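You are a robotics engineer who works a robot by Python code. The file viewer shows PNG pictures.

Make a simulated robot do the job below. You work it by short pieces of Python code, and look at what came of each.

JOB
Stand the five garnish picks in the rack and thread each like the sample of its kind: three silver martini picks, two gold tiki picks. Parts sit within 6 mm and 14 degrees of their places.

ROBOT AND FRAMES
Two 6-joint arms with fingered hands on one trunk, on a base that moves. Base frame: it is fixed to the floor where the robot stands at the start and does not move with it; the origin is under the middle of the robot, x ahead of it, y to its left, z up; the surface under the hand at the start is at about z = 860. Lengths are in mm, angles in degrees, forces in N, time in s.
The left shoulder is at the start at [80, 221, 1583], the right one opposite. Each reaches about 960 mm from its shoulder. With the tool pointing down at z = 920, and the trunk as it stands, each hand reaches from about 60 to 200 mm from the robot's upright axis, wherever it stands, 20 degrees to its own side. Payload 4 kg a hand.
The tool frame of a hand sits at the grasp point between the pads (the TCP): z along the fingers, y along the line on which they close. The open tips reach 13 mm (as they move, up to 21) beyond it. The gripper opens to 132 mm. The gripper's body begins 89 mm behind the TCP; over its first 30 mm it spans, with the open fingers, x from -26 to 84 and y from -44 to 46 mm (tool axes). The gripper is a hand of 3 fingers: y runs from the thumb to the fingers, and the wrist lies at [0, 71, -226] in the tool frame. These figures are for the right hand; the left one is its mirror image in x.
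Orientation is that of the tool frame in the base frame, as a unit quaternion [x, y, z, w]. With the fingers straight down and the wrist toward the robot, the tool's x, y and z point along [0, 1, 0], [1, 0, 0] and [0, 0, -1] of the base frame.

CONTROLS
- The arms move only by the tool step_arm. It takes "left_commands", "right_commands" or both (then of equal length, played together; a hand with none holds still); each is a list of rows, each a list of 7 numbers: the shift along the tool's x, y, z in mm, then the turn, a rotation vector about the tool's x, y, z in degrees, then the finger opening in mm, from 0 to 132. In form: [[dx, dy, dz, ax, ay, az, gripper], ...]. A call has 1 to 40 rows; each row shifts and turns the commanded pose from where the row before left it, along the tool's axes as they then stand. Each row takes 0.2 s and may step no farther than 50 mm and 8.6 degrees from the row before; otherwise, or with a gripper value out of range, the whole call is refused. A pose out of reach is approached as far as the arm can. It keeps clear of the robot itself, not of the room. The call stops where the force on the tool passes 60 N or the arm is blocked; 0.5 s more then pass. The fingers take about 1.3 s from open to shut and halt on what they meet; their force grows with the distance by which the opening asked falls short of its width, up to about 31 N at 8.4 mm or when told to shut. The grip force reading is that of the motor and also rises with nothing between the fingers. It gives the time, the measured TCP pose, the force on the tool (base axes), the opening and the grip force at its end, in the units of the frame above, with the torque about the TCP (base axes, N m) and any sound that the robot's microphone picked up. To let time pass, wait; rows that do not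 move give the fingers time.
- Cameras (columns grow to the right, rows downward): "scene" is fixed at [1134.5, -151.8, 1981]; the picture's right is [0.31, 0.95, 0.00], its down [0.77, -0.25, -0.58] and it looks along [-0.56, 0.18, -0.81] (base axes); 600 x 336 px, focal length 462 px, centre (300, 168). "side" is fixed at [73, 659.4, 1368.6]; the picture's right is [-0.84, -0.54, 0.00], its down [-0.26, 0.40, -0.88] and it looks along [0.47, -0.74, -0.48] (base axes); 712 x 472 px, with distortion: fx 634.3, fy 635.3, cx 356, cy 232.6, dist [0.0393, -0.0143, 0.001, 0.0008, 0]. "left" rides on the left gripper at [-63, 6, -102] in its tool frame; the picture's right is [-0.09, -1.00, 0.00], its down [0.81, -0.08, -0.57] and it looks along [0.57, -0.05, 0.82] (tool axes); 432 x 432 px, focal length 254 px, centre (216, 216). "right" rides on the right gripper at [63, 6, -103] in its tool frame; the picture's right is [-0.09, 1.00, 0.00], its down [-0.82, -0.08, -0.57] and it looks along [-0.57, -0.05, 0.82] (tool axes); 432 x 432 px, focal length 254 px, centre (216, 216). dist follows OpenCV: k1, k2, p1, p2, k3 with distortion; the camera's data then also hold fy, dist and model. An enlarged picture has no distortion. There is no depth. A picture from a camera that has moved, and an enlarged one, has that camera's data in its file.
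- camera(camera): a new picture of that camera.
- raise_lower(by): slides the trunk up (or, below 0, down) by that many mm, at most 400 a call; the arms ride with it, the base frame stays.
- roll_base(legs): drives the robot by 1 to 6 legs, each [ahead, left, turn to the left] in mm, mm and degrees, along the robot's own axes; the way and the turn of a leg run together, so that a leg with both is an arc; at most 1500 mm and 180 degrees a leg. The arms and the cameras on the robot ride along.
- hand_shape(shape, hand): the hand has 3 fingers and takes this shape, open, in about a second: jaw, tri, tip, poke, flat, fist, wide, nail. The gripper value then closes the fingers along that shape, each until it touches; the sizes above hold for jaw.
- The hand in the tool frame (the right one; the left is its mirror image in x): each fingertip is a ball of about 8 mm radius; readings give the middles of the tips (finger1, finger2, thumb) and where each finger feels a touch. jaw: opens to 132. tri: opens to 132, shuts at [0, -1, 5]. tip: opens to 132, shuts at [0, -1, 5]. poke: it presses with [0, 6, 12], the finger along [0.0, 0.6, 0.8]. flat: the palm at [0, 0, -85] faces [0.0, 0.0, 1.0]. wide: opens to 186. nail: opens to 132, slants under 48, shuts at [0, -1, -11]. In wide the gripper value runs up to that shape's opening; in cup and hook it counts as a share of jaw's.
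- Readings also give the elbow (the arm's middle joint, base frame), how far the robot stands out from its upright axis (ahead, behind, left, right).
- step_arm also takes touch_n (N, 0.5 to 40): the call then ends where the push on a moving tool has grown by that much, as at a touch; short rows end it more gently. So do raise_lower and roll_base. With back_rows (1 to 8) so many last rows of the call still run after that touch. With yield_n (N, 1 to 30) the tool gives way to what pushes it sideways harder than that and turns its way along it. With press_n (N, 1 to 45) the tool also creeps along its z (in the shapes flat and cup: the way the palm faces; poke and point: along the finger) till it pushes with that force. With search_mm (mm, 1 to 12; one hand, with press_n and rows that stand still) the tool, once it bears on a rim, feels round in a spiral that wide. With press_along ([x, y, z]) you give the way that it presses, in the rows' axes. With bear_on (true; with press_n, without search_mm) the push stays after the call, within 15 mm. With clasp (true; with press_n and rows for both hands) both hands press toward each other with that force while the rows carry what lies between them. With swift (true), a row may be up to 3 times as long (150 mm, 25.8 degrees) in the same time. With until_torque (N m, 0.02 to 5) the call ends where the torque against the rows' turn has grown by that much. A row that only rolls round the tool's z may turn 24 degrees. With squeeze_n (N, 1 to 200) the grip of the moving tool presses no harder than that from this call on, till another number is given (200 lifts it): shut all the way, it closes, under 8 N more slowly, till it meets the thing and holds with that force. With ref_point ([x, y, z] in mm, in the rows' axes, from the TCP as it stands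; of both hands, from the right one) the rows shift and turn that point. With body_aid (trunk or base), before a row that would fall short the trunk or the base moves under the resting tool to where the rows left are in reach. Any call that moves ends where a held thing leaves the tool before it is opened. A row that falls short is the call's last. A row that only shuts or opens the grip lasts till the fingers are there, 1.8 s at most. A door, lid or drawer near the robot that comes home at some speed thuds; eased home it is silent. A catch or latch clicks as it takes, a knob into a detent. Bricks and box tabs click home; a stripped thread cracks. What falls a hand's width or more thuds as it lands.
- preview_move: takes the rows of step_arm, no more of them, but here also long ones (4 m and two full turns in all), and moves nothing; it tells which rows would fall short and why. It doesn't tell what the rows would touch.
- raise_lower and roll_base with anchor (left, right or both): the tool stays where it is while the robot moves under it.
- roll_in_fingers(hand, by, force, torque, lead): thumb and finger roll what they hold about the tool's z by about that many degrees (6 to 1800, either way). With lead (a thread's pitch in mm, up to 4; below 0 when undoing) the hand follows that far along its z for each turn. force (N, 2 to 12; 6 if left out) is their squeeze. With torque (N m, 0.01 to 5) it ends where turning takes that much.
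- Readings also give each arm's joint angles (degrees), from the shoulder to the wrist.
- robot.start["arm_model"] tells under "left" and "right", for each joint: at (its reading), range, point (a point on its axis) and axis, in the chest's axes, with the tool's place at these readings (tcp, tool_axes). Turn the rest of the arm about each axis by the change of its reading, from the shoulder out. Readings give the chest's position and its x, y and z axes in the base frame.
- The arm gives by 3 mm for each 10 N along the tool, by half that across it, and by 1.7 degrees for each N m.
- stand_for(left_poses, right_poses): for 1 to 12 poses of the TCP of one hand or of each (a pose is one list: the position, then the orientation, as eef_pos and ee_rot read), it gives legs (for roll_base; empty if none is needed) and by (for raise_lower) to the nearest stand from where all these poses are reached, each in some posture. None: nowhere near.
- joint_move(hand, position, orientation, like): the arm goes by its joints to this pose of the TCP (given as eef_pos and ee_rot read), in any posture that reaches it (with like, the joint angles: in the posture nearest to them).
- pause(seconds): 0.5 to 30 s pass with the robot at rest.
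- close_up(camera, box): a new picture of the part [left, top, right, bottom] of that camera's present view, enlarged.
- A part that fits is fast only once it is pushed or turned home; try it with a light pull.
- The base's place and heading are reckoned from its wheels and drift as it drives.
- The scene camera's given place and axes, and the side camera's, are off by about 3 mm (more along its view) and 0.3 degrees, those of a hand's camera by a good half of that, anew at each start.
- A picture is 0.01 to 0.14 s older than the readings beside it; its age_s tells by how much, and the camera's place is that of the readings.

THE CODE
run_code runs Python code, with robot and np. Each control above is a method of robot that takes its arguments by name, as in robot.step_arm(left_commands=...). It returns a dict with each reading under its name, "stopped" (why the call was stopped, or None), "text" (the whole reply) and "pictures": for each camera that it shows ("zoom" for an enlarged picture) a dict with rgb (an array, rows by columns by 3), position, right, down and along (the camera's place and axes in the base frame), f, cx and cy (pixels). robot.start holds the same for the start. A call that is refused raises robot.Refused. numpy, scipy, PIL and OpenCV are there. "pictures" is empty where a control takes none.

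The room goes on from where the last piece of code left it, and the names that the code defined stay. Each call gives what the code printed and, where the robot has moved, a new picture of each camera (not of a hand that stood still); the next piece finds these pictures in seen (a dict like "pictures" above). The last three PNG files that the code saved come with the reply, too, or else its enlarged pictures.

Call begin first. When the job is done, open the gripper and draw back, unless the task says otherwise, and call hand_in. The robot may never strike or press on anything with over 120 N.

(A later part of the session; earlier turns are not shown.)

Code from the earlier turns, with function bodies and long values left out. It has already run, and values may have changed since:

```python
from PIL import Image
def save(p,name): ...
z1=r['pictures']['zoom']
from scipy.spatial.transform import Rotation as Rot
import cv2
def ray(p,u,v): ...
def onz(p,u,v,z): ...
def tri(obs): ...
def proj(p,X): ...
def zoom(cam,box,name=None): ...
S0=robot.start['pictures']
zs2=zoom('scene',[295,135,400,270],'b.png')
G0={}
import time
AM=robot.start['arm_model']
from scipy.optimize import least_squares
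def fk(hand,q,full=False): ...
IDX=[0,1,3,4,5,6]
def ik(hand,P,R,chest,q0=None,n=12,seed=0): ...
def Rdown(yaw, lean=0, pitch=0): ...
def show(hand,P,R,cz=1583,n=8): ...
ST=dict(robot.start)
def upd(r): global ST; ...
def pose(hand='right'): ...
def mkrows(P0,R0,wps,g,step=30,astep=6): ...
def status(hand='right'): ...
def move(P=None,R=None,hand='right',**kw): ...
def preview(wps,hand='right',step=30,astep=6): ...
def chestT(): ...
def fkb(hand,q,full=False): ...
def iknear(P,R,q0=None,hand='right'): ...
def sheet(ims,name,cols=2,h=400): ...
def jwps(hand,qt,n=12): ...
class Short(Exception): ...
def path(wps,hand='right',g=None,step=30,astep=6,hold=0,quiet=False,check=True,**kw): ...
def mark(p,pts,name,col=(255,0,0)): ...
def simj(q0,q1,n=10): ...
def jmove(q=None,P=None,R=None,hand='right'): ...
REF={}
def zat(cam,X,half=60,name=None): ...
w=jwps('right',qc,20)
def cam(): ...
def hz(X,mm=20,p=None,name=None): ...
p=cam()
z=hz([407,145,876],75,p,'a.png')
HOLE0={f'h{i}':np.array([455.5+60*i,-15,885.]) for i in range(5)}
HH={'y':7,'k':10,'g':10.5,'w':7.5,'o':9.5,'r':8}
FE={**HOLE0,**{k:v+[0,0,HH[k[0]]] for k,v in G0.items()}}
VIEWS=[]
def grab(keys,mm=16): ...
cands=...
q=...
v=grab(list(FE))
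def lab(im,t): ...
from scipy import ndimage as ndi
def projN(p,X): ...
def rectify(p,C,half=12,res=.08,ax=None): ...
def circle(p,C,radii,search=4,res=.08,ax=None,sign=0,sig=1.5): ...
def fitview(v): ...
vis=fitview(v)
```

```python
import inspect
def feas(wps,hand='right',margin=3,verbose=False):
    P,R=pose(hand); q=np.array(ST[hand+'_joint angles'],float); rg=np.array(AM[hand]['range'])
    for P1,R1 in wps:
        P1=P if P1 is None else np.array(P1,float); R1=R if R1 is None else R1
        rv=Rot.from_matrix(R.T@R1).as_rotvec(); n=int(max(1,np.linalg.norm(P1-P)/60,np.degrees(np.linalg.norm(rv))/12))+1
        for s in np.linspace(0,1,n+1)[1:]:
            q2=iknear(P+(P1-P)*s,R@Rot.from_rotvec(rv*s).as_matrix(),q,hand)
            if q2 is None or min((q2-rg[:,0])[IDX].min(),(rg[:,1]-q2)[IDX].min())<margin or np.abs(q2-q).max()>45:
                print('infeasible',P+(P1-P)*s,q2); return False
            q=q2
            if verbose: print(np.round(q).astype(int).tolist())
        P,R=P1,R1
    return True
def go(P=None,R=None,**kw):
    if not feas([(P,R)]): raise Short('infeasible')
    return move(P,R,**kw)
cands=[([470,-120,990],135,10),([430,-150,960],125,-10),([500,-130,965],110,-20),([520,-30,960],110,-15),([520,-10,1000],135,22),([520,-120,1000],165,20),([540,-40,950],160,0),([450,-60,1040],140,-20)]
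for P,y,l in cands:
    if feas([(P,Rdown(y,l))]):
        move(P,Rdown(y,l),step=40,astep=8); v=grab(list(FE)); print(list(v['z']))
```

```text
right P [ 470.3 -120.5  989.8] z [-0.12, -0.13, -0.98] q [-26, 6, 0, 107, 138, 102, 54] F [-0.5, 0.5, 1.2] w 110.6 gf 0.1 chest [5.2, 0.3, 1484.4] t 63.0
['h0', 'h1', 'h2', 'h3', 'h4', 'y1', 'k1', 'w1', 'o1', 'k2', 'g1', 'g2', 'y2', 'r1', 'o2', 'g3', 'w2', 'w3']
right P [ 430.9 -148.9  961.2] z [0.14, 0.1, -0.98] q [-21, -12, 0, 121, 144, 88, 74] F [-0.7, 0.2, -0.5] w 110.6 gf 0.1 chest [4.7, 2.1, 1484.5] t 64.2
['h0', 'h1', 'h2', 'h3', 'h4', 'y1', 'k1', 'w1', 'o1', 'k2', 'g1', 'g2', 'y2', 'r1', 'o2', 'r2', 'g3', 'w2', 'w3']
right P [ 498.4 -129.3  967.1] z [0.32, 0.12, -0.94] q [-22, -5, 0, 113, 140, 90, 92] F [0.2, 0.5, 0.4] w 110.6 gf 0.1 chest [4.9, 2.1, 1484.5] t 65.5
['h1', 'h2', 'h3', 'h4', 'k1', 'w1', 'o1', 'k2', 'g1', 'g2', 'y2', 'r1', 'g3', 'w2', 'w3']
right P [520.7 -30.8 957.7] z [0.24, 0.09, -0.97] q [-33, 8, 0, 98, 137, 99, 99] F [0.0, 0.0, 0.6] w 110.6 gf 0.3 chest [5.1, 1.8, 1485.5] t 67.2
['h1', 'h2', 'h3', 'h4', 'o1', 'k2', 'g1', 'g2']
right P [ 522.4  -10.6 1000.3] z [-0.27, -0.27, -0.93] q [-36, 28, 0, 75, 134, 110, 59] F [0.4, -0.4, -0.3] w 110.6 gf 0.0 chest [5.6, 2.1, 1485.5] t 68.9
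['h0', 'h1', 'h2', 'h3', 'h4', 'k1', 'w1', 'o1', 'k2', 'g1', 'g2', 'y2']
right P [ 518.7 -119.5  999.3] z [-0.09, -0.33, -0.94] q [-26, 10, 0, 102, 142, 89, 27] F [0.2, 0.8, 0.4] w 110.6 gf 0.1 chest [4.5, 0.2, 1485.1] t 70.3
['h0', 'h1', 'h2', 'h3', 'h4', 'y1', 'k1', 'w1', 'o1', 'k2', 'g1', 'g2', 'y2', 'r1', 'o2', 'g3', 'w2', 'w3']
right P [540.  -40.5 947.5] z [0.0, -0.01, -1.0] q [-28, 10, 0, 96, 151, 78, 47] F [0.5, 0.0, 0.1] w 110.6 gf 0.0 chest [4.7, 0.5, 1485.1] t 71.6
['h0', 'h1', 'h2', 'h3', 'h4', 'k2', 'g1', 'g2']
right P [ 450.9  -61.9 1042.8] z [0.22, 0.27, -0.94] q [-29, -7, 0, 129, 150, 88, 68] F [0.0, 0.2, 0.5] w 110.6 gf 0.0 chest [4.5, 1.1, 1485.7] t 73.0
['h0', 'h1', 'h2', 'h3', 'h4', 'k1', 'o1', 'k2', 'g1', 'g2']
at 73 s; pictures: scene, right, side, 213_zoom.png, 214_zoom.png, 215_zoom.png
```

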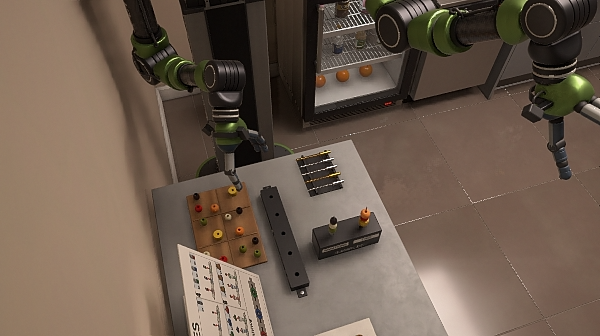

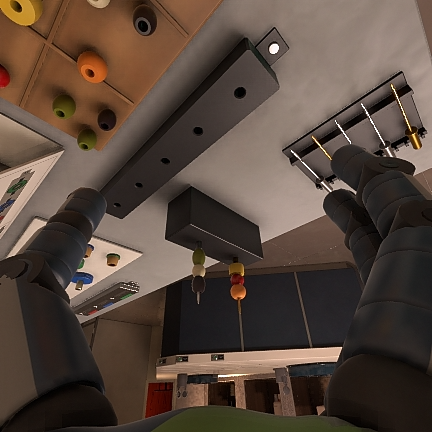

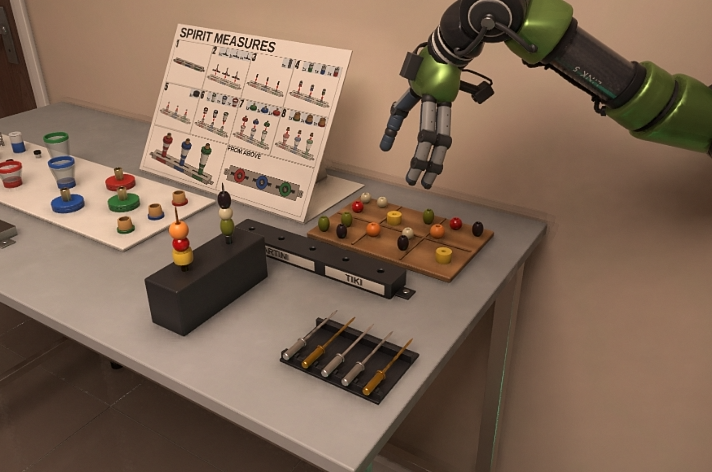

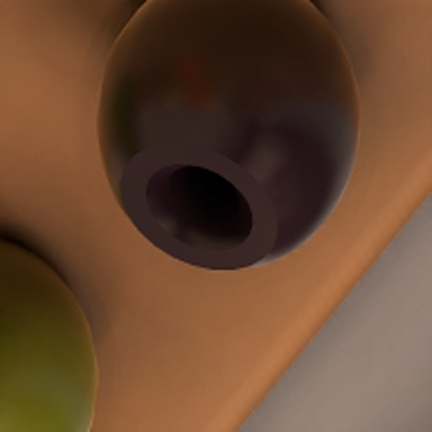

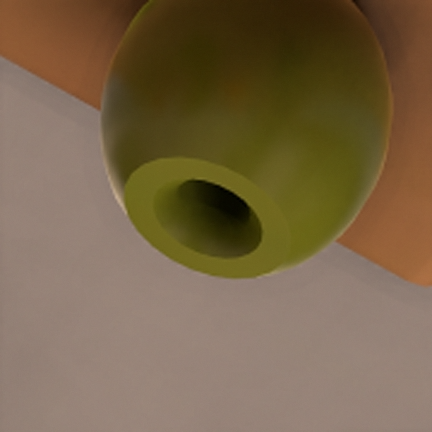

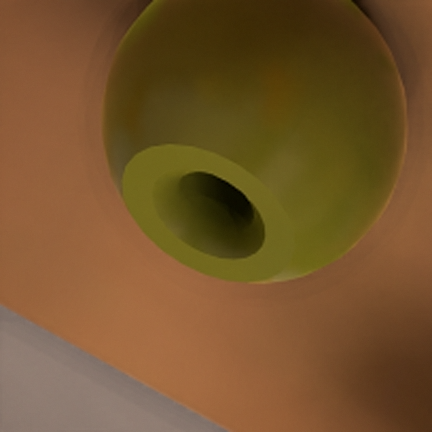

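```python
t0=time.time()
for v in VIEWS: fitview(v)
print(time.time()-t0)
OBS=[]
for i,v in enumerate(VIEWS):
    for k,(uv,X,r,s) in v['obs'].items():
        z=v['z'][k]
        if s>0.235: OBS.append((i,k,(uv[0]-z['cx'])/z['f'],(uv[1]-z['cy'])/z['f']))
for cn,keys in (('side_rack',HOLE0),('scene_rack',HOLE0),('side_board',G0),('scene_board',G0)):
    z=REF[cn]
    for k in keys:
        X,r,s,im=circle(z,FE[k],np.arange(5.8,6.11,.1) if k[0]=='h' else [3.75],7,sign=1 if k[0]=='h' else 0,sig=3)
        uv=proj(z,X); print(cn,k,X-FE[k],round(s,2),end=' | ')
        if k[0] in 'hyo': OBS.append((cn.split('_')[0],k,(uv[0]-z['cx'])/z['f'],(uv[1]-z['cy'])/z['f']))
    print()
def camM(p): return np.array([p['right'],p['down'],p['along']]).T
keys=[k for k in FE if sum(o[1]==k for o in OBS)>=2]; print(keys, len(OBS))
nV=len(VIEWS)
def unpack(x):
    return x[:18].reshape(3,6), x[18:18+6*nV].reshape(nV,6), dict(zip(keys,x[18+6*nV:].reshape(-1,3)))
def resid(x,detail=False):
    c,dv,pts=unpack(x); out=[]; cams={}
    for i in list(range(nV))+['side','scene']:
        p=VIEWS[i]['p'] if isinstance(i,int) else S0[i]; M=camM(p); d=c[0]+dv[i] if isinstance(i,int) else c[1 if i=='side' else 2]
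        cams[i]=(p['position']+M@d[:3], M@Rot.from_rotvec(np.radians(d[3:])).as_matrix())
    for i,k,a,b in OBS:
        if k not in pts: continue
        o,M=cams[i]; w=M.T@(pts[k]-o); out.append([(w[0]-a*w[2]),(w[1]-b*w[2])])
    out=np.array(out)
    if detail: return out
    return np.r_[out.ravel()/.15,(dv/[.4,.4,.4,.1,.1,.1]).ravel(),(c/[3,3,3,.3,.3,.3]).ravel()]
x0=np.r_[np.zeros(18+6*nV),np.array([FE[k] for k in keys]).ravel()]
sol=least_squares(resid,x0,loss='soft_l1',max_nfev=60)
c,dv,pts=unpack(sol.x)
print(np.round(c,2).tolist()); print(np.round(dv,2).tolist())
for k in keys: print(k,pts[k])
e=np.linalg.norm(resid(sol.x,True),axis=1); print(np.median(e),[(o[0],o[1],round(x,1)) for o,x in zip([o for o in OBS if o[1] in keys],e) if x>.4])
```

```text
9.348799705505371
side_rack h0 [1.6 3.2 0. ] 0.18 | side_rack h1 [1.4 3.4 0. ] 0.18 | side_rack h2 [1.4 3.7 0. ] 0.19 | side_rack h3 [1.4 4.  0. ] 0.2 | side_rack h4 [1.3 4.2 0. ] 0.18 | 
scene_rack h0 [-3.2 -2.7  0. ] 0.2 | scene_rack h1 [-2.8 -2.8  0. ] 0.2 | scene_rack h2 [-2.6 -2.9  0. ] 0.23 | scene_rack h3 [-2.4 -2.9  0. ] 0.23 | scene_rack h4 [-2.1 -3.   0. ] 0.25 | 
side_board y1 [3.4 1.  0. ] 0.24 | side_board k1 [2.5 2.1 0. ] 0.27 | side_board w1 [2.2 3.4 0. ] 0.22 | side_board o1 [2.  3.6 0. ] 0.24 | side_board k2 [2.5 3.2 0. ] 0.27 | side_board g1 [3.6 1.9 0. ] 0.26 | side_board g2 [2.9 2.4 0. ] 0.25 | side_board y2 [3.  3.1 0. ] 0.25 | side_board r1 [2.8 3.2 0. ] 0.26 | side_board o2 [1.4 3.8 0. ] 0.25 | side_board r2 [2.4 1.8 0. ] 0.27 | side_board g3 [3. 2. 0.] 0.26 | side_board k3 [0.9 5.1 0. ] 0.27 | side_board w2 [1.9 3.9 0. ] 0.19 | side_board w3 [-0.8  2.6  0. ] 0.21 | 
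scene_board y1 [-3.2 -3.3  0. ] 0.28 | scene_board k1 [-3.1 -3.1  0. ] 0.28 | scene_board w1 [-2.5 -3.6  0. ] 0.25 | scene_board o1 [-3.1 -2.8  0. ] 0.28 | scene_board k2 [-2.1 -3.1  0. ] 0.28 | scene_board g1 [-3.5 -2.4  0. ] 0.28 | scene_board g2 [-3.5 -2.7  0. ] 0.28 | scene_board y2 [-3.  -2.8  0. ] 0.27 | scene_board r1 [-2.4 -3.5  0. ] 0.27 | scene_board o2 [-3.9 -2.7  0. ] 0.26 | scene_board r2 [-4.  -3.5  0. ] 0.28 | scene_board g3 [-3.6 -3.2  0. ] 0.28 | scene_board k3 [-3.2 -3.   0. ] 0.28 | scene_board w2 [-2.7 -4.   0. ] 0.2 | scene_board w3 [-1.7 -4.   0. ] 0.19 | 
['h0', 'h1', 'h2', 'h3', 'h4', 'y1', 'k1', 'w1', 'o1', 'k2', 'g1', 'g2', 'y2', 'r1', 'o2', 'g3'] 104
[[1.01, 0.86, -1.9, -0.05, 0.05, -0.13], [0.42, -2.86, 0.48, -0.03, 0.15, 0.2], [-0.28, -0.36, -0.17, -0.07, 0.16, -0.11]]
[[0.13, -0.16, 0.27, 0.01, 0.01, 0.01], [-0.95, 0.62, -0.12, -0.08, -0.01, -0.03], [-0.43, -0.42, -0.45, 0.05, -0.01, -0.02], [1.82, -0.01, 0.35, 0.03, 0.06, 0.01], [-0.01, -0.12, -0.05, 0.02, -0.01, 0.01], [-0.04, -0.07, 0.04, 0.02, -0.01, -0.0], [0.17, 0.61, 0.0, -0.05, 0.01, 0.09], [-0.08, -0.9, -0.1, 0.1, -0.05, 0.02], [0.14, 0.67, -0.0, -0.15, 0.02, -0.12]]
h0 [456.  -15.  886.5]
h1 [516.1 -15.1 886.4]
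h2 [576.1 -15.1 886.5]
h3 [636.2 -15.2 886.5]
h4 [696.3 -15.3 886.5]
y1 [ 402.7 -112.5  887.3]
k1 [ 470.9 -109.9  893.1]
w1 [ 480.5 -143.9  888.3]
o1 [ 532.8 -123.7  891.4]
k2 [573.  -91.1 893.5]
g1 [610.8 -95.5 895.5]
g2 [ 587.  -127.9  895.4]
y2 [ 525.9 -180.6  887.3]
r1 [ 599.6 -182.5  889.5]
o2 [ 442.2 -173.1  891.3]
g3 [ 476.4 -209.5  895.1]
0.0373670677905084 [(2, 'k1', np.float64(0.5))]
at 73 s; pictures: none, as the robot has not moved
```

```python
for v in VIEWS:
    zs=list(v['z'].values())
    d=np.array([z['position']-v['p']['position'] for z in zs])
    cm=v['R'].T@(v['p']['position']-v['P'])
    print(cm, d.min(0),d.max(0), np.round(Rot.from_matrix(camM(zs[-1])@camM(v['p']).T).as_rotvec(degrees=True),2).tolist(), np.round(Rot.from_matrix(v['R'].T@camM(v['p'])).as_rotvec(degrees=True),2).tolist())
for i in range(3):
    r=upd(robot.pause(seconds=1)); print(r['right_eef_pos'],r['right_ee_rot'],r['right_wrist_force'],r['robot x, y, heading'],cam()['position'])
print(r['text'])
```

```text
[  63.5    5.4 -102.9] [0. 0. 0.] [0. 0. 0.] [-0.0, 0.0, -0.0] [-26.58, -29.04, 92.12]
[  63.8    6.4 -102.8] [0. 0. 0.] [0. 0. 0.] [0.0, 0.0, -0.0] [-26.5, -29.0, 91.89]
[  63.4    5.8 -102.5] [0. 0. 0.] [0. 0. 0.] [-0.0, -0.0, 0.0] [-26.48, -29.04, 92.04]
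[  63.5    2.2 -100.9] [0. 0. 0.] [0. 0. 0.] [-0.0, -0.0, 0.0] [-26.62, -29.03, 92.08]
[  62.3    5.1 -102.4] [0. 0. 0.] [0. 0. 0.] [-0.0, 0.0, -0.0] [-26.48, -29.07, 92.12]
[  63.2    6.1 -103. ] [0. 0. 0.] [0. 0. 0.] [-0.0, 0.0, -0.0] [-26.55, -29.14, 91.93]
[  64.3    5.5 -102.7] [0. 0. 0.] [0. 0. 0.] [-0.0, -0.0, 0.0] [-26.46, -29.12, 92.0]
[  61.4    4.6 -105.1] [0. 0. 0.] [0. 0. 0.] [0.0, -0.0, -0.0] [-26.51, -28.97, 91.93]
[  63.5    6.  -101.9] [0. 0. 0.] [0. 0. 0.] [-0.0, 0.0, 0.0] [-26.57, -29.04, 92.09]
[450.9, -60.0, 1041.8] [-0.415, 0.893, 0.075, 0.157] [0.6, 0.3, -0.2] [2.7, -1.3, -0.0] [ 386.2 -129.6 1117.8]
[450.8, -60.0, 1041.9] [-0.415, 0.893, 0.075, 0.157] [0.3, -0.5, -0.9] [2.7, -1.3, -0.0] [ 386.1 -129.6 1117.8]
[450.8, -60.0, 1041.9] [-0.415, 0.893, 0.075, 0.157] [-0.1, 0.7, 0.7] [2.7, -1.3, -0.0] [ 386.1 -129.6 1117.8]
clock: 76.0
left_eef_pos: [874.9, 418.3, 1412.2]
left_ee_rot: [0.52, 0.664, 0.424, 0.33]
left_wrist_force: [-0.4, 0.3, 0.2]
left_mean force: [0.18, 0.21, -0.32]
left_torque: [0.02, 0.01, -0.01]
left_gripper_width: 132.0
left_grasp_force: 0.1
left_shape: jaw
left_fingertips: [[-12.5, 74.2, 5.3], [11.7, 73.7, 4.6], [-0.5, -74.8, 3.8]]
left_joint angles: [14.0, 67.1, 0.0, 64.7, -0.1, -106.8, -0.1]
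left_elbow: [431.0, 308.6, 1372.1]
right_eef_pos: [450.8, -60.0, 1041.9]
right_ee_rot: [-0.415, 0.893, 0.075, 0.157]
right_wrist_force: [-0.1, 0.7, 0.7]
right_mean force: [0.12, -0.14, -0.16]
right_torque: [-0.03, -0.02, 0.02]
right_gripper_width: 110.6
right_grasp_force: 0.2
right_shape: jaw
right_fingertips: [[12.8, 62.7, 5.6], [-11.3, 63.1, 4.9], [0.6, -64.4, 4.9]]
right_joint angles: [-28.8, -7.3, 0.0, 128.9, 149.8, 88.3, 68.0]
right_elbow: [71.9, -227.6, 1107.9]
trunk travel left (down, up): [-736.0, 104.0]
robot x, y, heading: [2.7, -1.3, -0.0]
stands out: [924.0, 290.0, 449.0, 317.0]
chest position: [4.9, 1.3, 1485.7]
chest axes: [[1.0, 0.0, -0.0028], [0.0, 1.0, -0.0007], [0.0028, 0.0007, 1.0]]
at 76 s; pictures: scene, side
```

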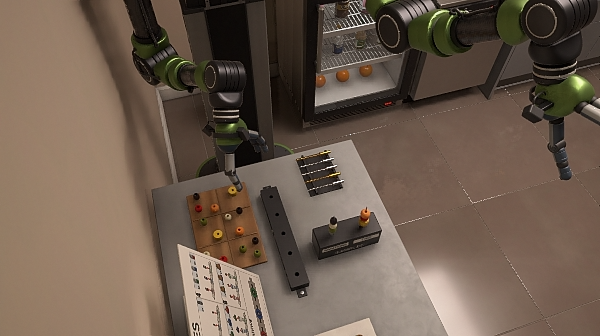

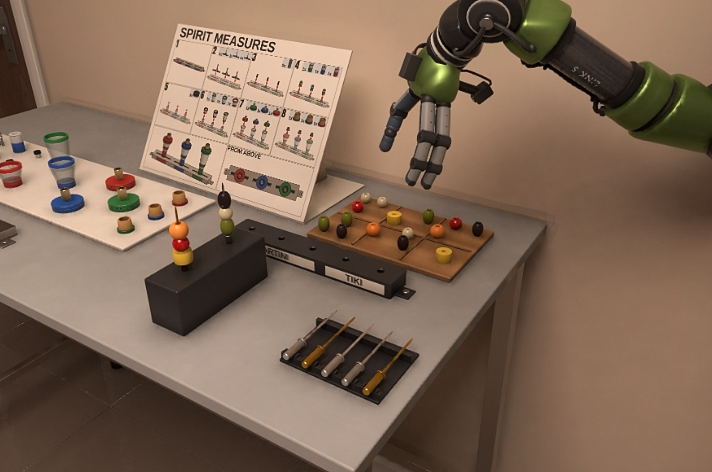

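```python
for k in keys: FE[k]=pts[k].copy()
for k,zz in (('w2',888.3),('w3',888.3),('r2',889.5),('k3',893.2)): FE[k]=np.r_[FE[k][:2]+[.8,0],zz]
def settle(s=1.0):
    return upd(robot.pause(seconds=s))
VIEWS=[]
grab(list(FE))
cands=[([500,-70,1000],170,0),([470,-130,990],135,10),([420,-190,970],140,10),([430,-150,960],125,-10),([510,-170,950],120,-10),([520,-30,960],110,-15),([520,-10,1000],135,22),([520,-130,1000],165,20),([540,-40,950],160,0)]
for P,y,l in cands:
    if feas([(P,Rdown(y,l))]):
        move(P,Rdown(y,l),step=35,astep=7,quiet=True); settle(1.5); v=grab(list(FE))
for v in VIEWS: print(v['R'].T@(v['p']['position']-v['P']),len(v['z']))
Image.fromarray(np.zeros((8,8,3),'uint8')).save('a.png')
```

```text
[  63.2    4.9 -103.8] 10
[  63.6    6.1 -102. ] 11
[  63.7    4.1 -103.1] 19
[  63.6    5.4 -102.9] 20
[  62.7    4.6 -102.8] 19
[  63.9    4.9 -103.3] 15
[  62.7    5.2 -104.7] 8
[  63.4    5.4 -103.8] 12
[  63.7    4.2 -101.9] 19
[  64.     4.1 -104.1] 8
at 104 s; pictures: scene, right, side, a.png
```

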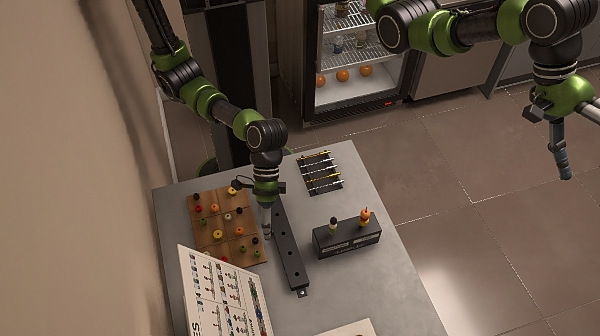

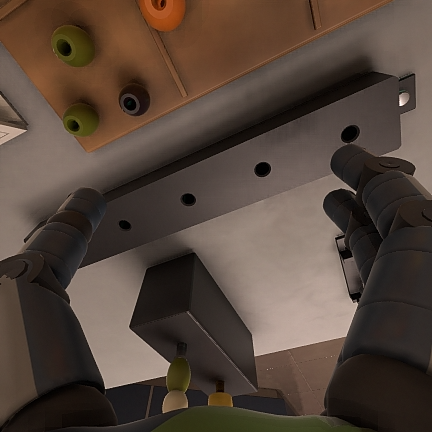

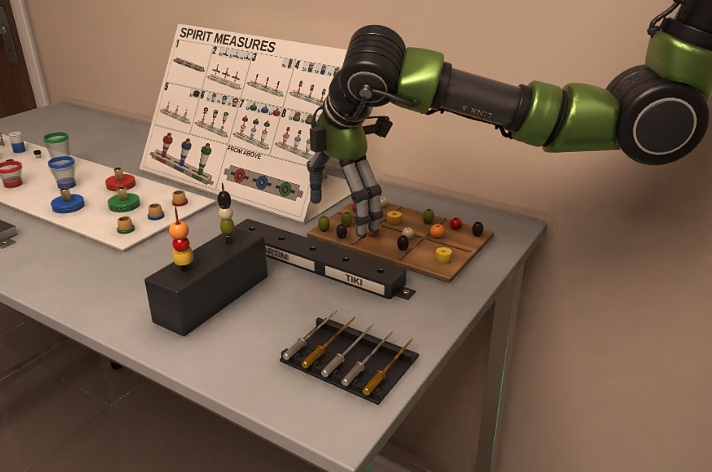

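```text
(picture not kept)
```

```python
for v in VIEWS: fitview(v)
OBS=[o for o in OBS if not isinstance(o[0],int)]
for i,v in enumerate(VIEWS):
    for k,(uv,X,r,s) in v['obs'].items():
        z=v['z'][k]
        if s>(0.2 if k[0]=='w' else 0.235): OBS.append((i,k,(uv[0]-z['cx'])/z['f'],(uv[1]-z['cy'])/z['f']))
keys=[k for k in FE if sum(o[1]==k for o in OBS)>=2]; nV=len(VIEWS)
x0=np.r_[np.zeros(18+6*nV),np.array([FE[k] for k in keys]).ravel()]
sol=least_squares(resid,x0,loss='soft_l1',max_nfev=60)
c,dv,pts=unpack(sol.x)
print(np.round(c,2).tolist()); print(np.round(dv,2).tolist())
for k in FE: print(k,pts.get(k),sum(o[1]==k for o in OBS))
e=np.linalg.norm(resid(sol.x,True),axis=1); print(np.median(e),[(o[0],o[1],round(x,1)) for o,x in zip([o for o in OBS if o[1] in keys],e) if x>.4])
```

```text
[[1.21, -0.32, -1.69, -0.04, 0.08, -0.18], [1.28, -1.91, 0.38, -0.0, 0.14, 0.15], [-0.63, -0.81, -0.24, -0.08, 0.15, -0.15]]
[[-0.09, -0.1, 0.08, 0.02, -0.02, -0.0], [-0.44, 0.93, -0.83, -0.06, -0.11, -0.04], [0.3, 0.16, -0.07, -0.06, 0.01, 0.04], [0.18, 0.09, 0.04, -0.02, 0.01, 0.03], [-0.26, 0.03, -0.45, 0.01, -0.09, -0.0], [-0.12, 0.07, 0.21, 0.03, 0.02, -0.03], [0.11, -0.43, 0.28, 0.04, 0.06, -0.0], [-0.24, -0.07, 0.15, -0.03, -0.03, -0.01], [0.19, 0.02, -0.11, 0.01, 0.09, 0.01], [0.33, -0.37, 0.14, 0.03, 0.04, -0.0]]
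h0 [455.3 -15.5 885.9] 9
h1 [515.4 -15.5 885.8] 10
h2 [575.4 -15.5 885.8] 7
h3 [635.5 -15.5 885.8] 3
h4 [695.7 -15.6 885.8] 2
y1 [ 402.  -113.1  886.7] 6
k1 [ 470.3 -110.4  892.6] 8
w1 [ 479.9 -144.4  887.9] 6
o1 [ 532.2 -124.2  890.8] 11
k2 [572.3 -91.5 892.9] 10
g1 [610.2 -96.  895. ] 9
g2 [ 586.3 -128.4  895. ] 10
y2 [ 525.3 -181.1  886.8] 8
r1 [ 599.2 -183.   888.8] 4
o2 [ 441.6 -173.8  890.7] 6
r2 [ 428.7 -216.   888.4] 4
g3 [ 475.9 -210.1  894.5] 5
k3 None 1
w2 [ 572.5 -222.   888. ] 3
w3 [ 598.7 -216.7  904.5] 2
0.04142846673105816 [(0, 'k2', np.float64(0.5)), (3, 'w3', np.float64(7.2)), (4, 'k1', np.float64(0.5)), (8, 'w1', np.float64(0.6))]
at 104 s; pictures: none, as the robot has not moved
```

```python
CAL={'right':c[0].copy(),'side':c[1].copy(),'scene':c[2].copy()}
for k in keys:
    if k!='w3': FE[k]=pts[k].copy()
def fix(p,name):
    if p.get('fixed'): return p
    M=camM(p); d=CAL[name]; M2=M@Rot.from_rotvec(np.radians(d[3:])).as_matrix()
    q=dict(p); q.update(position=p['position']+M@d[:3],right=M2[:,0],down=M2[:,1],along=M2[:,2],fixed=True); return q
_zoom0=lambda cam,box: robot.close_up(camera=cam,box=[int(round(b)) for b in box])['pictures']['zoom']
def zoom(cam,box,name=None):
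    z=fix(_zoom0(cam,box),cam)
    if name: save(z,name)
    return z
def cam(): return fix(robot.camera(camera='right')['pictures']['right'],'right')
SF={k:fix(S0[k],k) for k in ('side','scene')}
def zat(cam,X,half=60,name=None):
    p=SF[cam]; c=proj(p,X); H,W=p['rgb'].shape[:2]; hv=half*H/W
    return zoom(cam,[c[0]-half,c[1]-hv,c[0]+half,c[1]+hv],name)
for k in REF: REF[k]=fix(REF[k],k.split('_')[0])
# mount of the hand camera in the tool frame
Rm0=Rot.from_matrix(np.array([v['R'].T@camM(v['p']) for v in VIEWS])).mean().as_matrix()
Pm0=np.array([63.3,5.5,-103.1])
RM=Rm0@Rot.from_rotvec(np.radians(CAL['right'][3:])).as_matrix(); PM=Pm0+Rm0@CAL['right'][:3]
print(PM)
def toolcam(z):
    q=dict(z); q.update(position=PM,right=RM[:,0],down=RM[:,1],along=RM[:,2]); return q
def campose(p):
    R=camM(p)@RM.T; return p['position']-R@PM, Rot.from_matrix(R).as_matrix()
go([480,20,1000],Rdown(170,0))
go([420,137,950],Rdown(180,-8)); settle()
p=cam(); zt=hz([407,145,876],72,p,'a.png')
zs=zat('side',[407,145,876],80,'b.png')
print(pose()[0],campose(p)[0])
```

```text
[  64.4    6.8 -104.3]
right P [ 479.2   19.4 1001.9] z [-0.0, -0.0, -1.0] q [-38, 8, 0, 107, 152, 86, 42] F [-0.7, -0.1, -0.3] w 110.6 gf 0.0 chest [4.3, 1.7, 1485.8] t 105.2
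right P [421.6 136.5 949.3] z [0.0, 0.14, -0.99] q [-51, 6, 0, 99, 154, 74, 53] F [-0.1, -0.2, -0.5] w 110.6 gf 0.0 chest [4.4, 1.6, 1485.8] t 106.9
[421.7 136.6 949.4] [421.2 136.8 949.4]
at 108 s; pictures: scene, right, side, a.png, b.png
```

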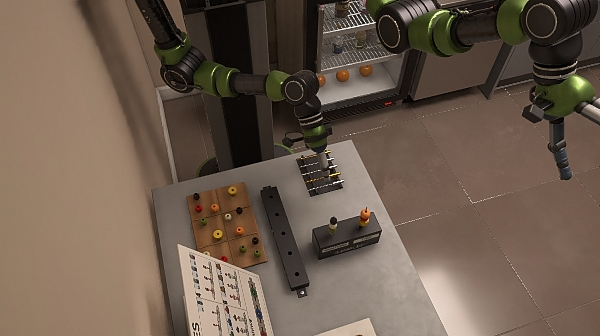

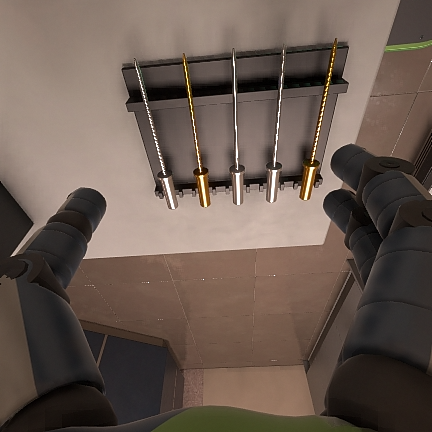

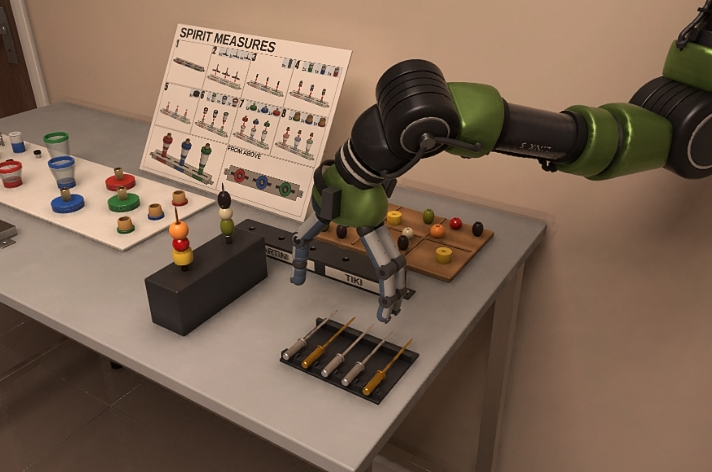

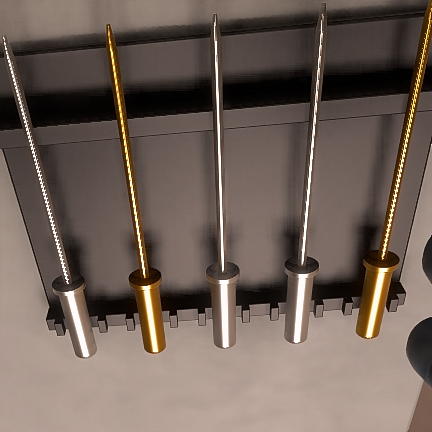

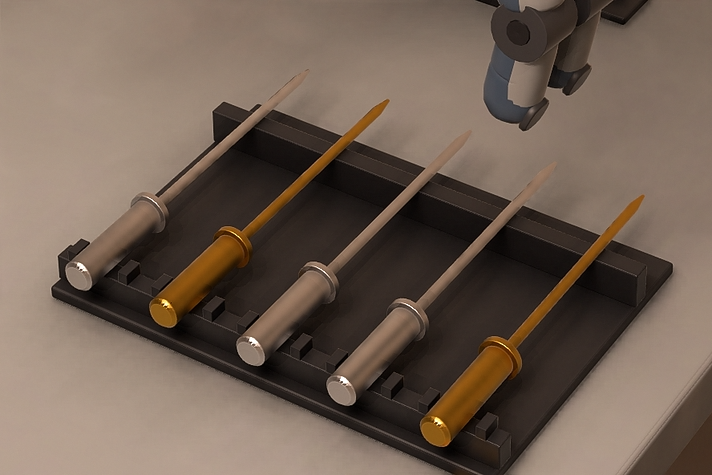

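```python
zc=REF['scene_tray']
tipS=[(309,69),(389,99),(471,130),(556,162),(643,195)]; tipH=[(4,36),(108,24),(215,13),(324,3),None]; tipC=[(221,286),(202,239),(185,194),(167,149),(150,105)]
colH=[(68,284),(145,277),(223,271),(302,264),(381,259)]
butS=[(79,276),(163,313),(250,351),(341,390),(435,431)]
for i in range(5):
    obs=[(zs,*tipS[i]),(zc,*tipC[i])]+([(zt,*tipH[i])] if tipH[i] else [])
    X,e=tri(obs); print('tip',X,np.round(e,1),'collar',onz(zt,*colH[i],X[2]),'butt',onz(zs,*butS[i],X[2]))
print('rail end top',tri([(zs,638,276),(zc,198,73)]),tri([(zs,646,265),(zc,188,75)]),tri([(zs,213,110),(zc,288,295)]))
print('floor corner',tri([(zs,672,262),(zc,156,94)]),tri([(zs,52,287),(zc,438,268)]))
z1f=fix(z1,'side');zs2f=fix(zs2,'scene')
a,b=REF['side_samp'],REF['scene_samp']
print('samples tip',tri([(a,222,148),(b,407,63)]),tri([(a,420,47),(b,211,118)]),'box',tri([(a,595,272),(b,80,199)]),tri([(a,476,234),(b,128,316)]))
```

```text
tip [461.4  87.8 877.6] [0.2 0.2 0. ] collar [461.8 166.1 877.6] butt [461.  199.3 877.6]
tip [433.4  87.5 877.5] [0.2 0.1 0.2] collar [433.6 165.7 877.5] butt [433.1 199.4 877.5]
tip [405.5  87.6 877.3] [0.3 0.4 0.2] collar [405.5 165.9 877.3] butt [405.3 199.2 877.3]
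tip [377.4  87.7 877.3] [0.2 0.1 0.1] collar [377.5 165.5 877.3] butt [377.3 199.1 877.3]
tip [349.3  87.8 877.4] [0. 0.] collar [349.8 165.9 877.4] butt [349.2 199.2 877.4]
rail end top (array([335.6, 117.1, 875.1]), [0.31312079737989446, 0.3131207973797876]) (array([335.6, 112. , 875.3]), [0.1112760394198748, 0.11127603941985269]) (array([475.1, 117.1, 875.7]), [0.2532595028805667, 0.25325950288042703])
floor corner (array([335.3,  95.6, 865.3]), [0.2658569039692804, 0.26585690396913286]) (array([475.2, 194. , 863.8]), [0.13016716114960603, 0.13016716114953017])
samples tip (array([ 637.4,  180.2, 1023. ]), [0.17094752385237544, 0.17094752385252862]) (array([ 637.3,   95.9, 1023.5]), [0.053875183144152065, 0.053875183144134656]) box (array([609.4,  53.2, 930.2]), [0.11462085654244042, 0.11462085654236549]) (array([665.2,  53.6, 928.8]), [1.770572783307807, 1.7705727833077516])
at 108 s; pictures: none, as the robot has not moved
```

```python
PICKX=[461.4,433.4,405.4,377.4,349.4]
def rel(d,**kw):
    P,R=pose(); return move(P+np.array(d,float),None,**kw)
def est():
    p=cam(); Pc,Rc=campose(p); return (Pc+pose()[0])/2, Rc, p
def fine(P,R=None,tol=.5,n=2,wait=.8):
    for i in range(n+1):
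        settle(wait); Pe,Re,p=est(); d=np.array(P)-Pe
        da=0 if R is None else np.degrees(np.linalg.norm(Rot.from_matrix(R@Re.T).as_rotvec()))
        if (np.linalg.norm(d)<tol and da<.4) or i==n: break
        move(pose()[0]+d,None if R is None else R@Re.T@pose()[1],quiet=True)
    return Pe,Re,p
RG=Rdown(180,-10)
go([461.4,140,930],RG,g=9,step=15)
go([461.4,140,896],RG,step=10)
Pe,Re,p=fine([461.4,140,896],RG); print(Pe,ST['right_gripper_width'],ST['right_fingertips'])
z=hz([461.4,141,885],36,p)
mark(z,[[461.4,y,877.4] for y in (120,140,165.8)]+[Pe+Re@np.array(t) for t in ST['right_fingertips']],'a.png')
zs=zat('side',[461,141,885],60,'b.png')
```

```text
right P [459.7 140.6 929.9] z [-0.0, 0.18, -0.98] q [-46, 10, 0, 92, 156, 68, 53] F [-0.6, -0.2, -0.2] w 39.9 gf 0.1 chest [4.4, 1.7, 1485.8] t 109.0
right P [460.7 140.7 895.3] z [-0.0, 0.17, -0.99] q [-46, 10, 0, 86, 156, 63, 54] F [-0.2, 0.6, 0.0] w 7.7 gf 0.1 chest [4.6, 1.9, 1485.8] t 110.8
[461.3 139.  896. ] 7.7 [[12.4, 12.5, 5.0], [-11.5, 12.2, 6.8], [-0.2, -12.3, 3.7]]
at 114 s; pictures: scene, right, side, a.png, b.png
```

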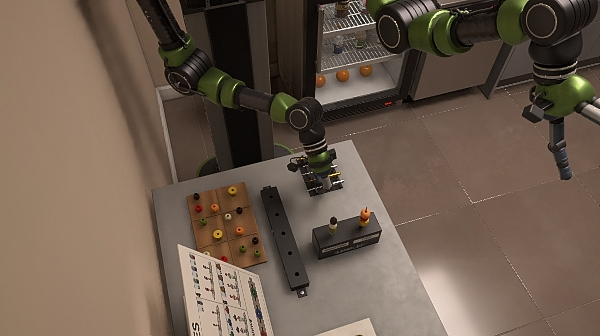

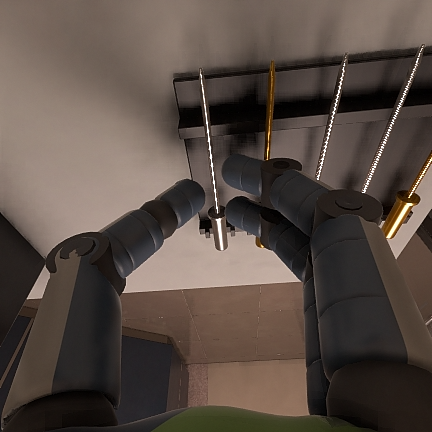

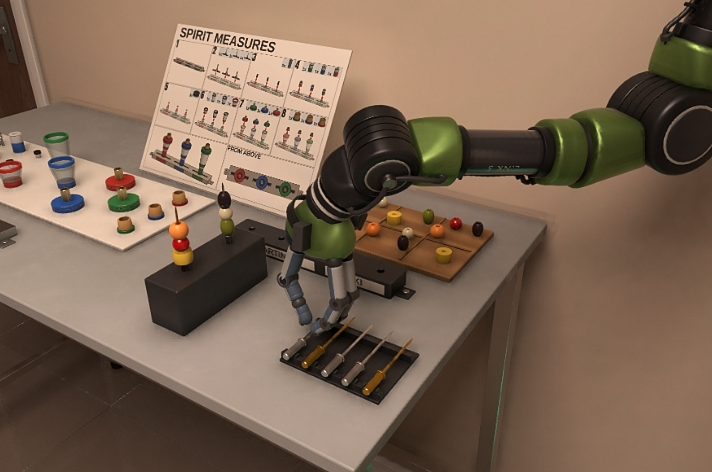

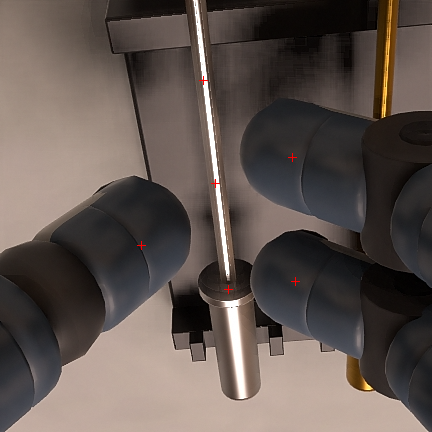

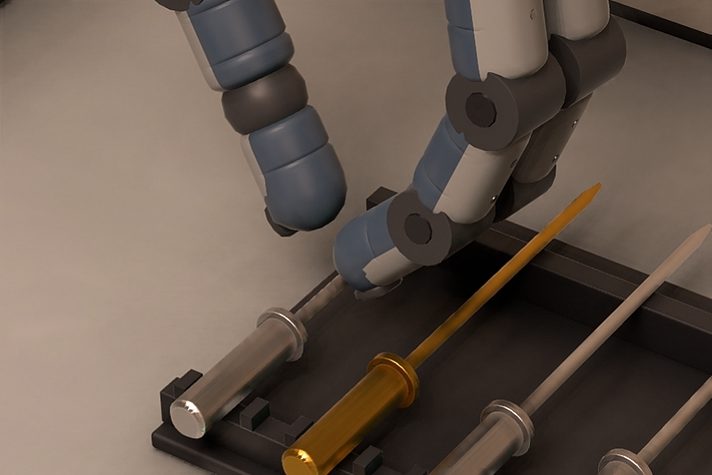

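```python
def onplane(p,u,v,P0,n):
    o,d=ray(p,u,v); return o+d*((np.array(P0)-o)@n)/(d@n)
for uv in [(417,229),(480,109)]:
    X=onplane(zs,*uv,Pe+Re[:,0]*(-21.5),Re[:,0]); print('joint',Re.T@(X-Pe))
for uv in [(355,297),(402,281),(445,263),(335,255)]:
    X=onplane(zs,*uv,Pe+Re[:,0]*(-12),Re[:,0]); print('outline',Re.T@(X-Pe))
mark(zs,[Pe+Re@np.array(t) for t in ST['right_fingertips']]+[Pe+Re@np.array([-12,28,4.]),Pe+Re@np.array([12,28,4.])],'b.png')
```

```text
joint [-21.5  29.1 -10.7]
joint [-21.5  41.6 -41.9]
outline [-12.    9.   16.5]
outline [-12.   20.3   8.5]
outline [-12.   30.4   0.6]
outline [-12.    3.3   8.7]
at 114 s; pictures: b.png
```

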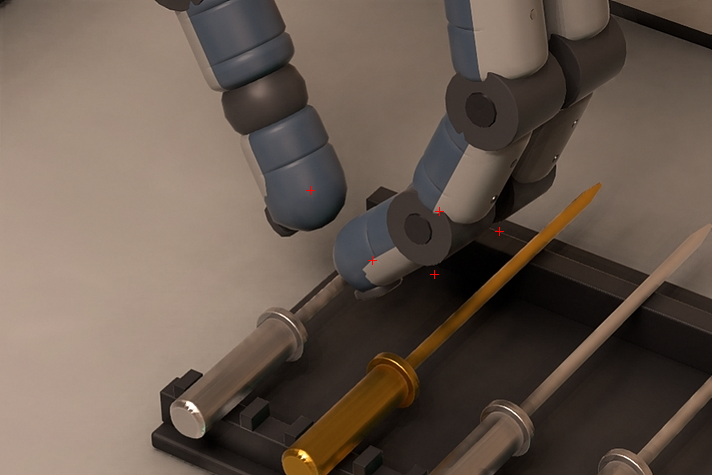

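```python
def Rb(ax,a): return Rot.from_euler(ax,a,degrees=True).as_matrix()
RG=Rb('y',7)@Rdown(180,-10)
def gP(i,R): return np.array([PICKX[i],141,877.4])-R@np.array([0,0,4.0])
PG=gP(0,RG); print(PG)
go(PG+[0,0,12],RG); Pe,Re,p=fine(PG+[0,0,12],RG); print(Pe)
r=rel(PG-Pe,step=3,touch_n=3); settle()
Pe,Re,p=est(); print(Pe,ST['right_fingertips'],[ (k,v) for k,v in r.items() if 'touch' in k])
z=hz([461.4,141,880],36,p)
mark(z,[[461.4,y,877.4] for y in (120,140,165.8)]+[Pe+Re@np.array(t) for t in ST['right_fingertips']],'a.png')
zs=zat('side',[461,141,885],60,'b.png')
```

```text
[461.9 140.3 881.3]
infeasible [461.9 140.3 893.3] [-43.4  13.4   0.   81.6 162.3  65.6  50.7]
Traceback (most recent call last):
  File "code32", line 6, in <module>
    go(PG+[0,0,12],RG); Pe,Re,p=fine(PG+[0,0,12],RG); print(Pe)
    ~~^^^^^^^^^^^^^^^^
  File "code23", line 17, in go
    if not feas([(P,R)]): raise Short('infeasible')
                          ^^^^^^^^^^^^^^^^^^^^^^^^^
Short: infeasible
at 114 s; pictures: none, as the robot has not moved
```

```python
for cz in (1485,1520,1550,1580):
    print('cz',cz)
    for P in (PG,PG+[0,0,60],gP(4,RG)):
        print('  g',np.round(ik('right',P,RG,[5,1,cz],q0=ST['right_joint angles'])).astype(int).tolist())
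    for yaw in (-100,-110,-120):
        print('  i',yaw,[np.round(ik('right',P,Rdown(yaw,80),[5,1,cz],q0=[-30,10,0,60,30,30,70])).astype(int).tolist() for P in ([695,-15,926],[575,-15,926],[455,-15,926])])
```

```text
cz 1485
  g [[-44, 13, 0, 80, 162, 64, 51]]
  g [[-44, 14, 0, 89, 163, 73, 48]]
  g [[-55, 2, 0, 94, 157, 71, 62]]
  i -100 [[[-24, 13, 0, 55, -23, 15, 118]], [[-34, -5, 0, 77, 16, 11, 81]], [[-51, -18, 0, 88, 61, 23, 41]]]
  i -110 [[[-29, 16, 0, 50, 30, 18, 69]], [[-39, -2, 0, 73, 62, 21, 39]], [[-57, -14, 0, 85, 77, 37, 28]]]
  i -120 [[[-33, 22, 0, 41, 53, 29, 50]], [[-44, 3, 0, 67, 75, 34, 29]], [[-60, -9, 0, 80, 84, 49, 24]]]
cz 1520
  g [[-44, 14, 0, 73, 161, 58, 54]]
  g [[-44, 13, 0, 84, 163, 68, 50]]
  g [[-55, 2, 0, 88, 156, 65, 64]]
  i -100 [[[-24, 17, 0, 41, -15, 24, 109]], [[-34, -2, 0, 67, 10, 18, 87]], [[-51, -16, 0, 80, 50, 27, 52]]]
  i -110 [[[-29, 22, 0, 34, 20, 28, 80]], [[-39, 1, 0, 63, 49, 25, 53]], [[-57, -11, 0, 76, 70, 39, 38]]]
  i -120 [[], [[-44, 7, 0, 57, 65, 37, 42]], [[-60, -6, 0, 71, 79, 50, 33]]]
cz 1550
  g [[-44, 15, 0, 66, 160, 53, 56]]
  g [[-44, 13, 0, 79, 162, 63, 52]]
  g [[-55, 3, 0, 82, 155, 60, 67]]
  i -100 [[[-24, 30, 0, 12, -9, 40, 103]], [[-34, 1, 0, 57, 8, 24, 90]], [[-51, -13, 0, 71, 43, 30, 61]]]
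  i -110 [[], [[-39, 5, 0, 52, 40, 30, 64]], [[-57, -8, 0, 67, 63, 41, 46]]]
  i -120 [[], [[-44, 11, 0, 44, 57, 41, 52]], [[-60, -3, 0, 61, 74, 52, 40]]]
cz 1580
  g [[-44, 17, 0, 58, 158, 47, 59]]
  g [[-44, 14, 0, 73, 161, 58, 54]]
  g [[-55, 4, 0, 76, 154, 56, 70]]
  i -100 [[], [[-34, 6, 0, 45, 6, 32, 92]], [[-51, -9, 0, 61, 37, 35, 68]]]
  i -110 [[], [[-39, 11, 0, 38, 32, 38, 73]], [[-57, -4, 0, 57, 57, 44, 54]]]
  i -120 [[], [[-44, 20, 0, 22, 47, 49, 67]], [[-60, 2, 0, 50, 69, 54, 49]]]
at 114 s; pictures: none, as the robot has not moved
```

```python
def go(P=None,R=None,margin=1.5,**kw):
    if not feas([(P,R)],margin=margin): raise Short('infeasible')
    return move(P,R,**kw)
RG=Rb('y',5.5)@Rdown(180,-10)
PG=gP(0,RG); print(PG)
go(PG+[0,0,12],RG); Pe,Re,p=fine(PG+[0,0,12],RG); print(Pe)
r=rel(PG-Pe,step=3,touch_n=3); settle()
Pe,Re,p=est(); print(Pe,ST['right_fingertips'],[ (k,v) for k,v in r.items() if 'touch' in k])
z=hz([461.4,141,880],36,p)
mark(z,[[461.4,y,877.4] for y in (120,140,165.8)]+[Pe+Re@np.array(t) for t in ST['right_fingertips']],'a.png')
zs=zat('side',[461,141,885],60,'b.png')
```

```text
[461.8 140.3 881.3]
right P [461.7 141.6 892.6] z [-0.09, 0.17, -0.98] q [-44, 12, 0, 84, 160, 65, 52] F [0.1, 0.0, 0.1] w 7.6 gf 0.1 chest [5.1, 2.0, 1485.4] t 114.9
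[461.9 140.1 892.7]
right P [461.6 139.  883. ] z [-0.1, 0.17, -0.98] q [-44, 12, 0, 82, 160, 64, 52] F [1.3, -0.9, -0.5] w 7.6 gf 0.0 chest [3.9, 1.4, 1484.0] t 119.6
[461.9 140.1 883. ] [[11.5, 11.9, 6.6], [-11.5, 12.2, 6.8], [-0.2, -12.3, 3.7]] []
at 121 s; pictures: scene, right, side, a.png, b.png
```

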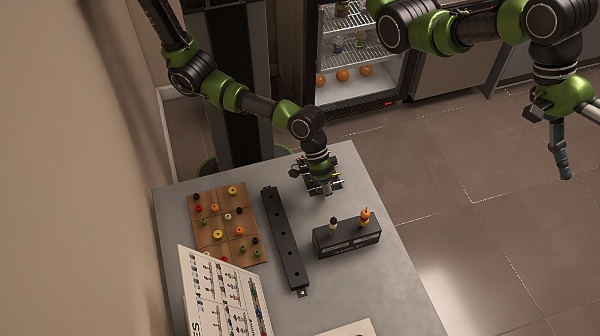

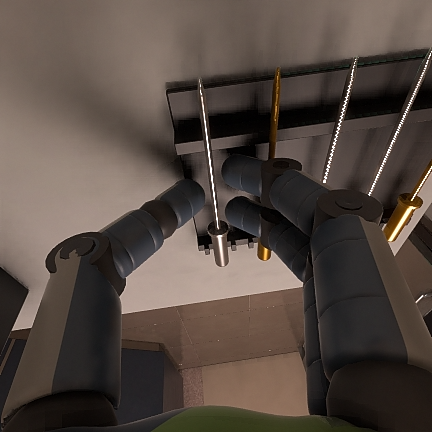

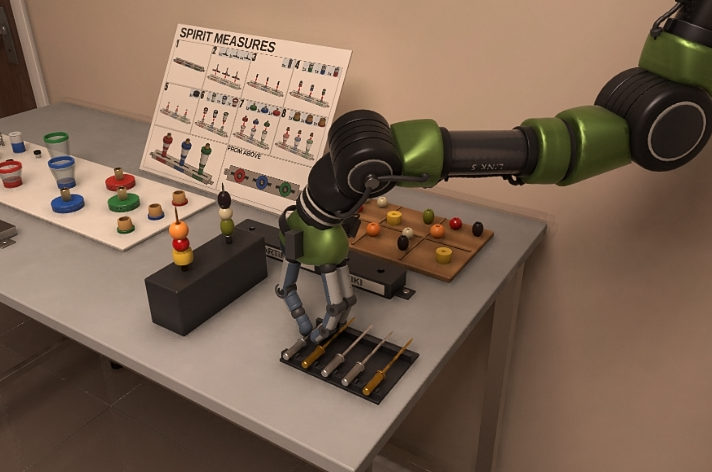

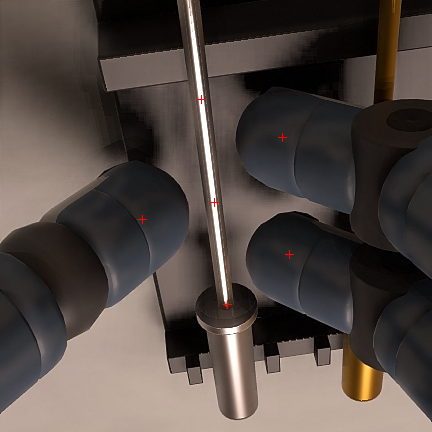

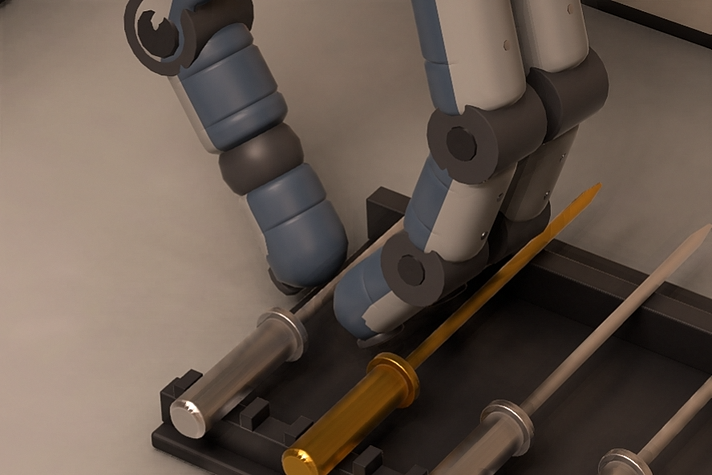

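```python
r=rel([0,0,-1.5],step=3,touch_n=3); settle(.6)
print(est()[0])
r=move(g=0.5,squeeze_n=10); r=settle(1); print(r['text'][r['text'].find('right_eef'):r['text'].find('right_joint')])
z=hz([461.4,141,880],36,None,'a.png')
r=rel([0,0,25],step=5); settle(.8); print(ST['right_fingertips'],ST['right_grasp_force'])
zs=zat('side',[461,141,895],60,'b.png')
```

```text
right P [461.3 140.4 882.2] z [-0.1, 0.17, -0.98] q [-44, 12, 0, 82, 160, 64, 52] F [0.2, 0.3, 0.7] w 7.6 gf 0.1 chest [3.9, 1.4, 1484.0] t 121.2
[461.3 140.1 881.1]
right P [461.6 140.5 882.2] z [-0.1, 0.17, -0.98] q [-44, 12, 0, 81, 160, 63, 52] F [-0.1, -1.3, -0.2] w 0.0 gf 9.0 chest [3.9, 1.5, 1484.0] t 122.9
right_eef_pos: [461.8, 140.4, 882.2]
right_ee_rot: [-0.7, 0.707, 0.097, 0.027]
right_wrist_force: [-0.6, 0.6, 0.0]
right_mean force: [-0.16, -0.12, -0.14]
right_torque: [0.0, -0.01, -0.02]
right_gripper_width: 0.0
right_grasp_force: 9.7
right_shape: jaw
right_fingertips: [[11.8, 3.3, 4.8], [-11.6, 3.9, 3.7], [0.3, -3.4, 2.5]]

right P [462.  139.3 906.4] z [-0.1, 0.17, -0.98] q [-44, 12, 0, 86, 161, 67, 51] F [0.1, -0.3, 0.0] w 0.0 gf 10.6 chest [3.8, 1.5, 1484.0] t 125.4
[[11.8, 3.3, 4.8], [-11.6, 3.9, 3.7], [0.3, -3.4, 2.5]] 10.2
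at 126 s; pictures: scene, right, side, a.png, b.png
```

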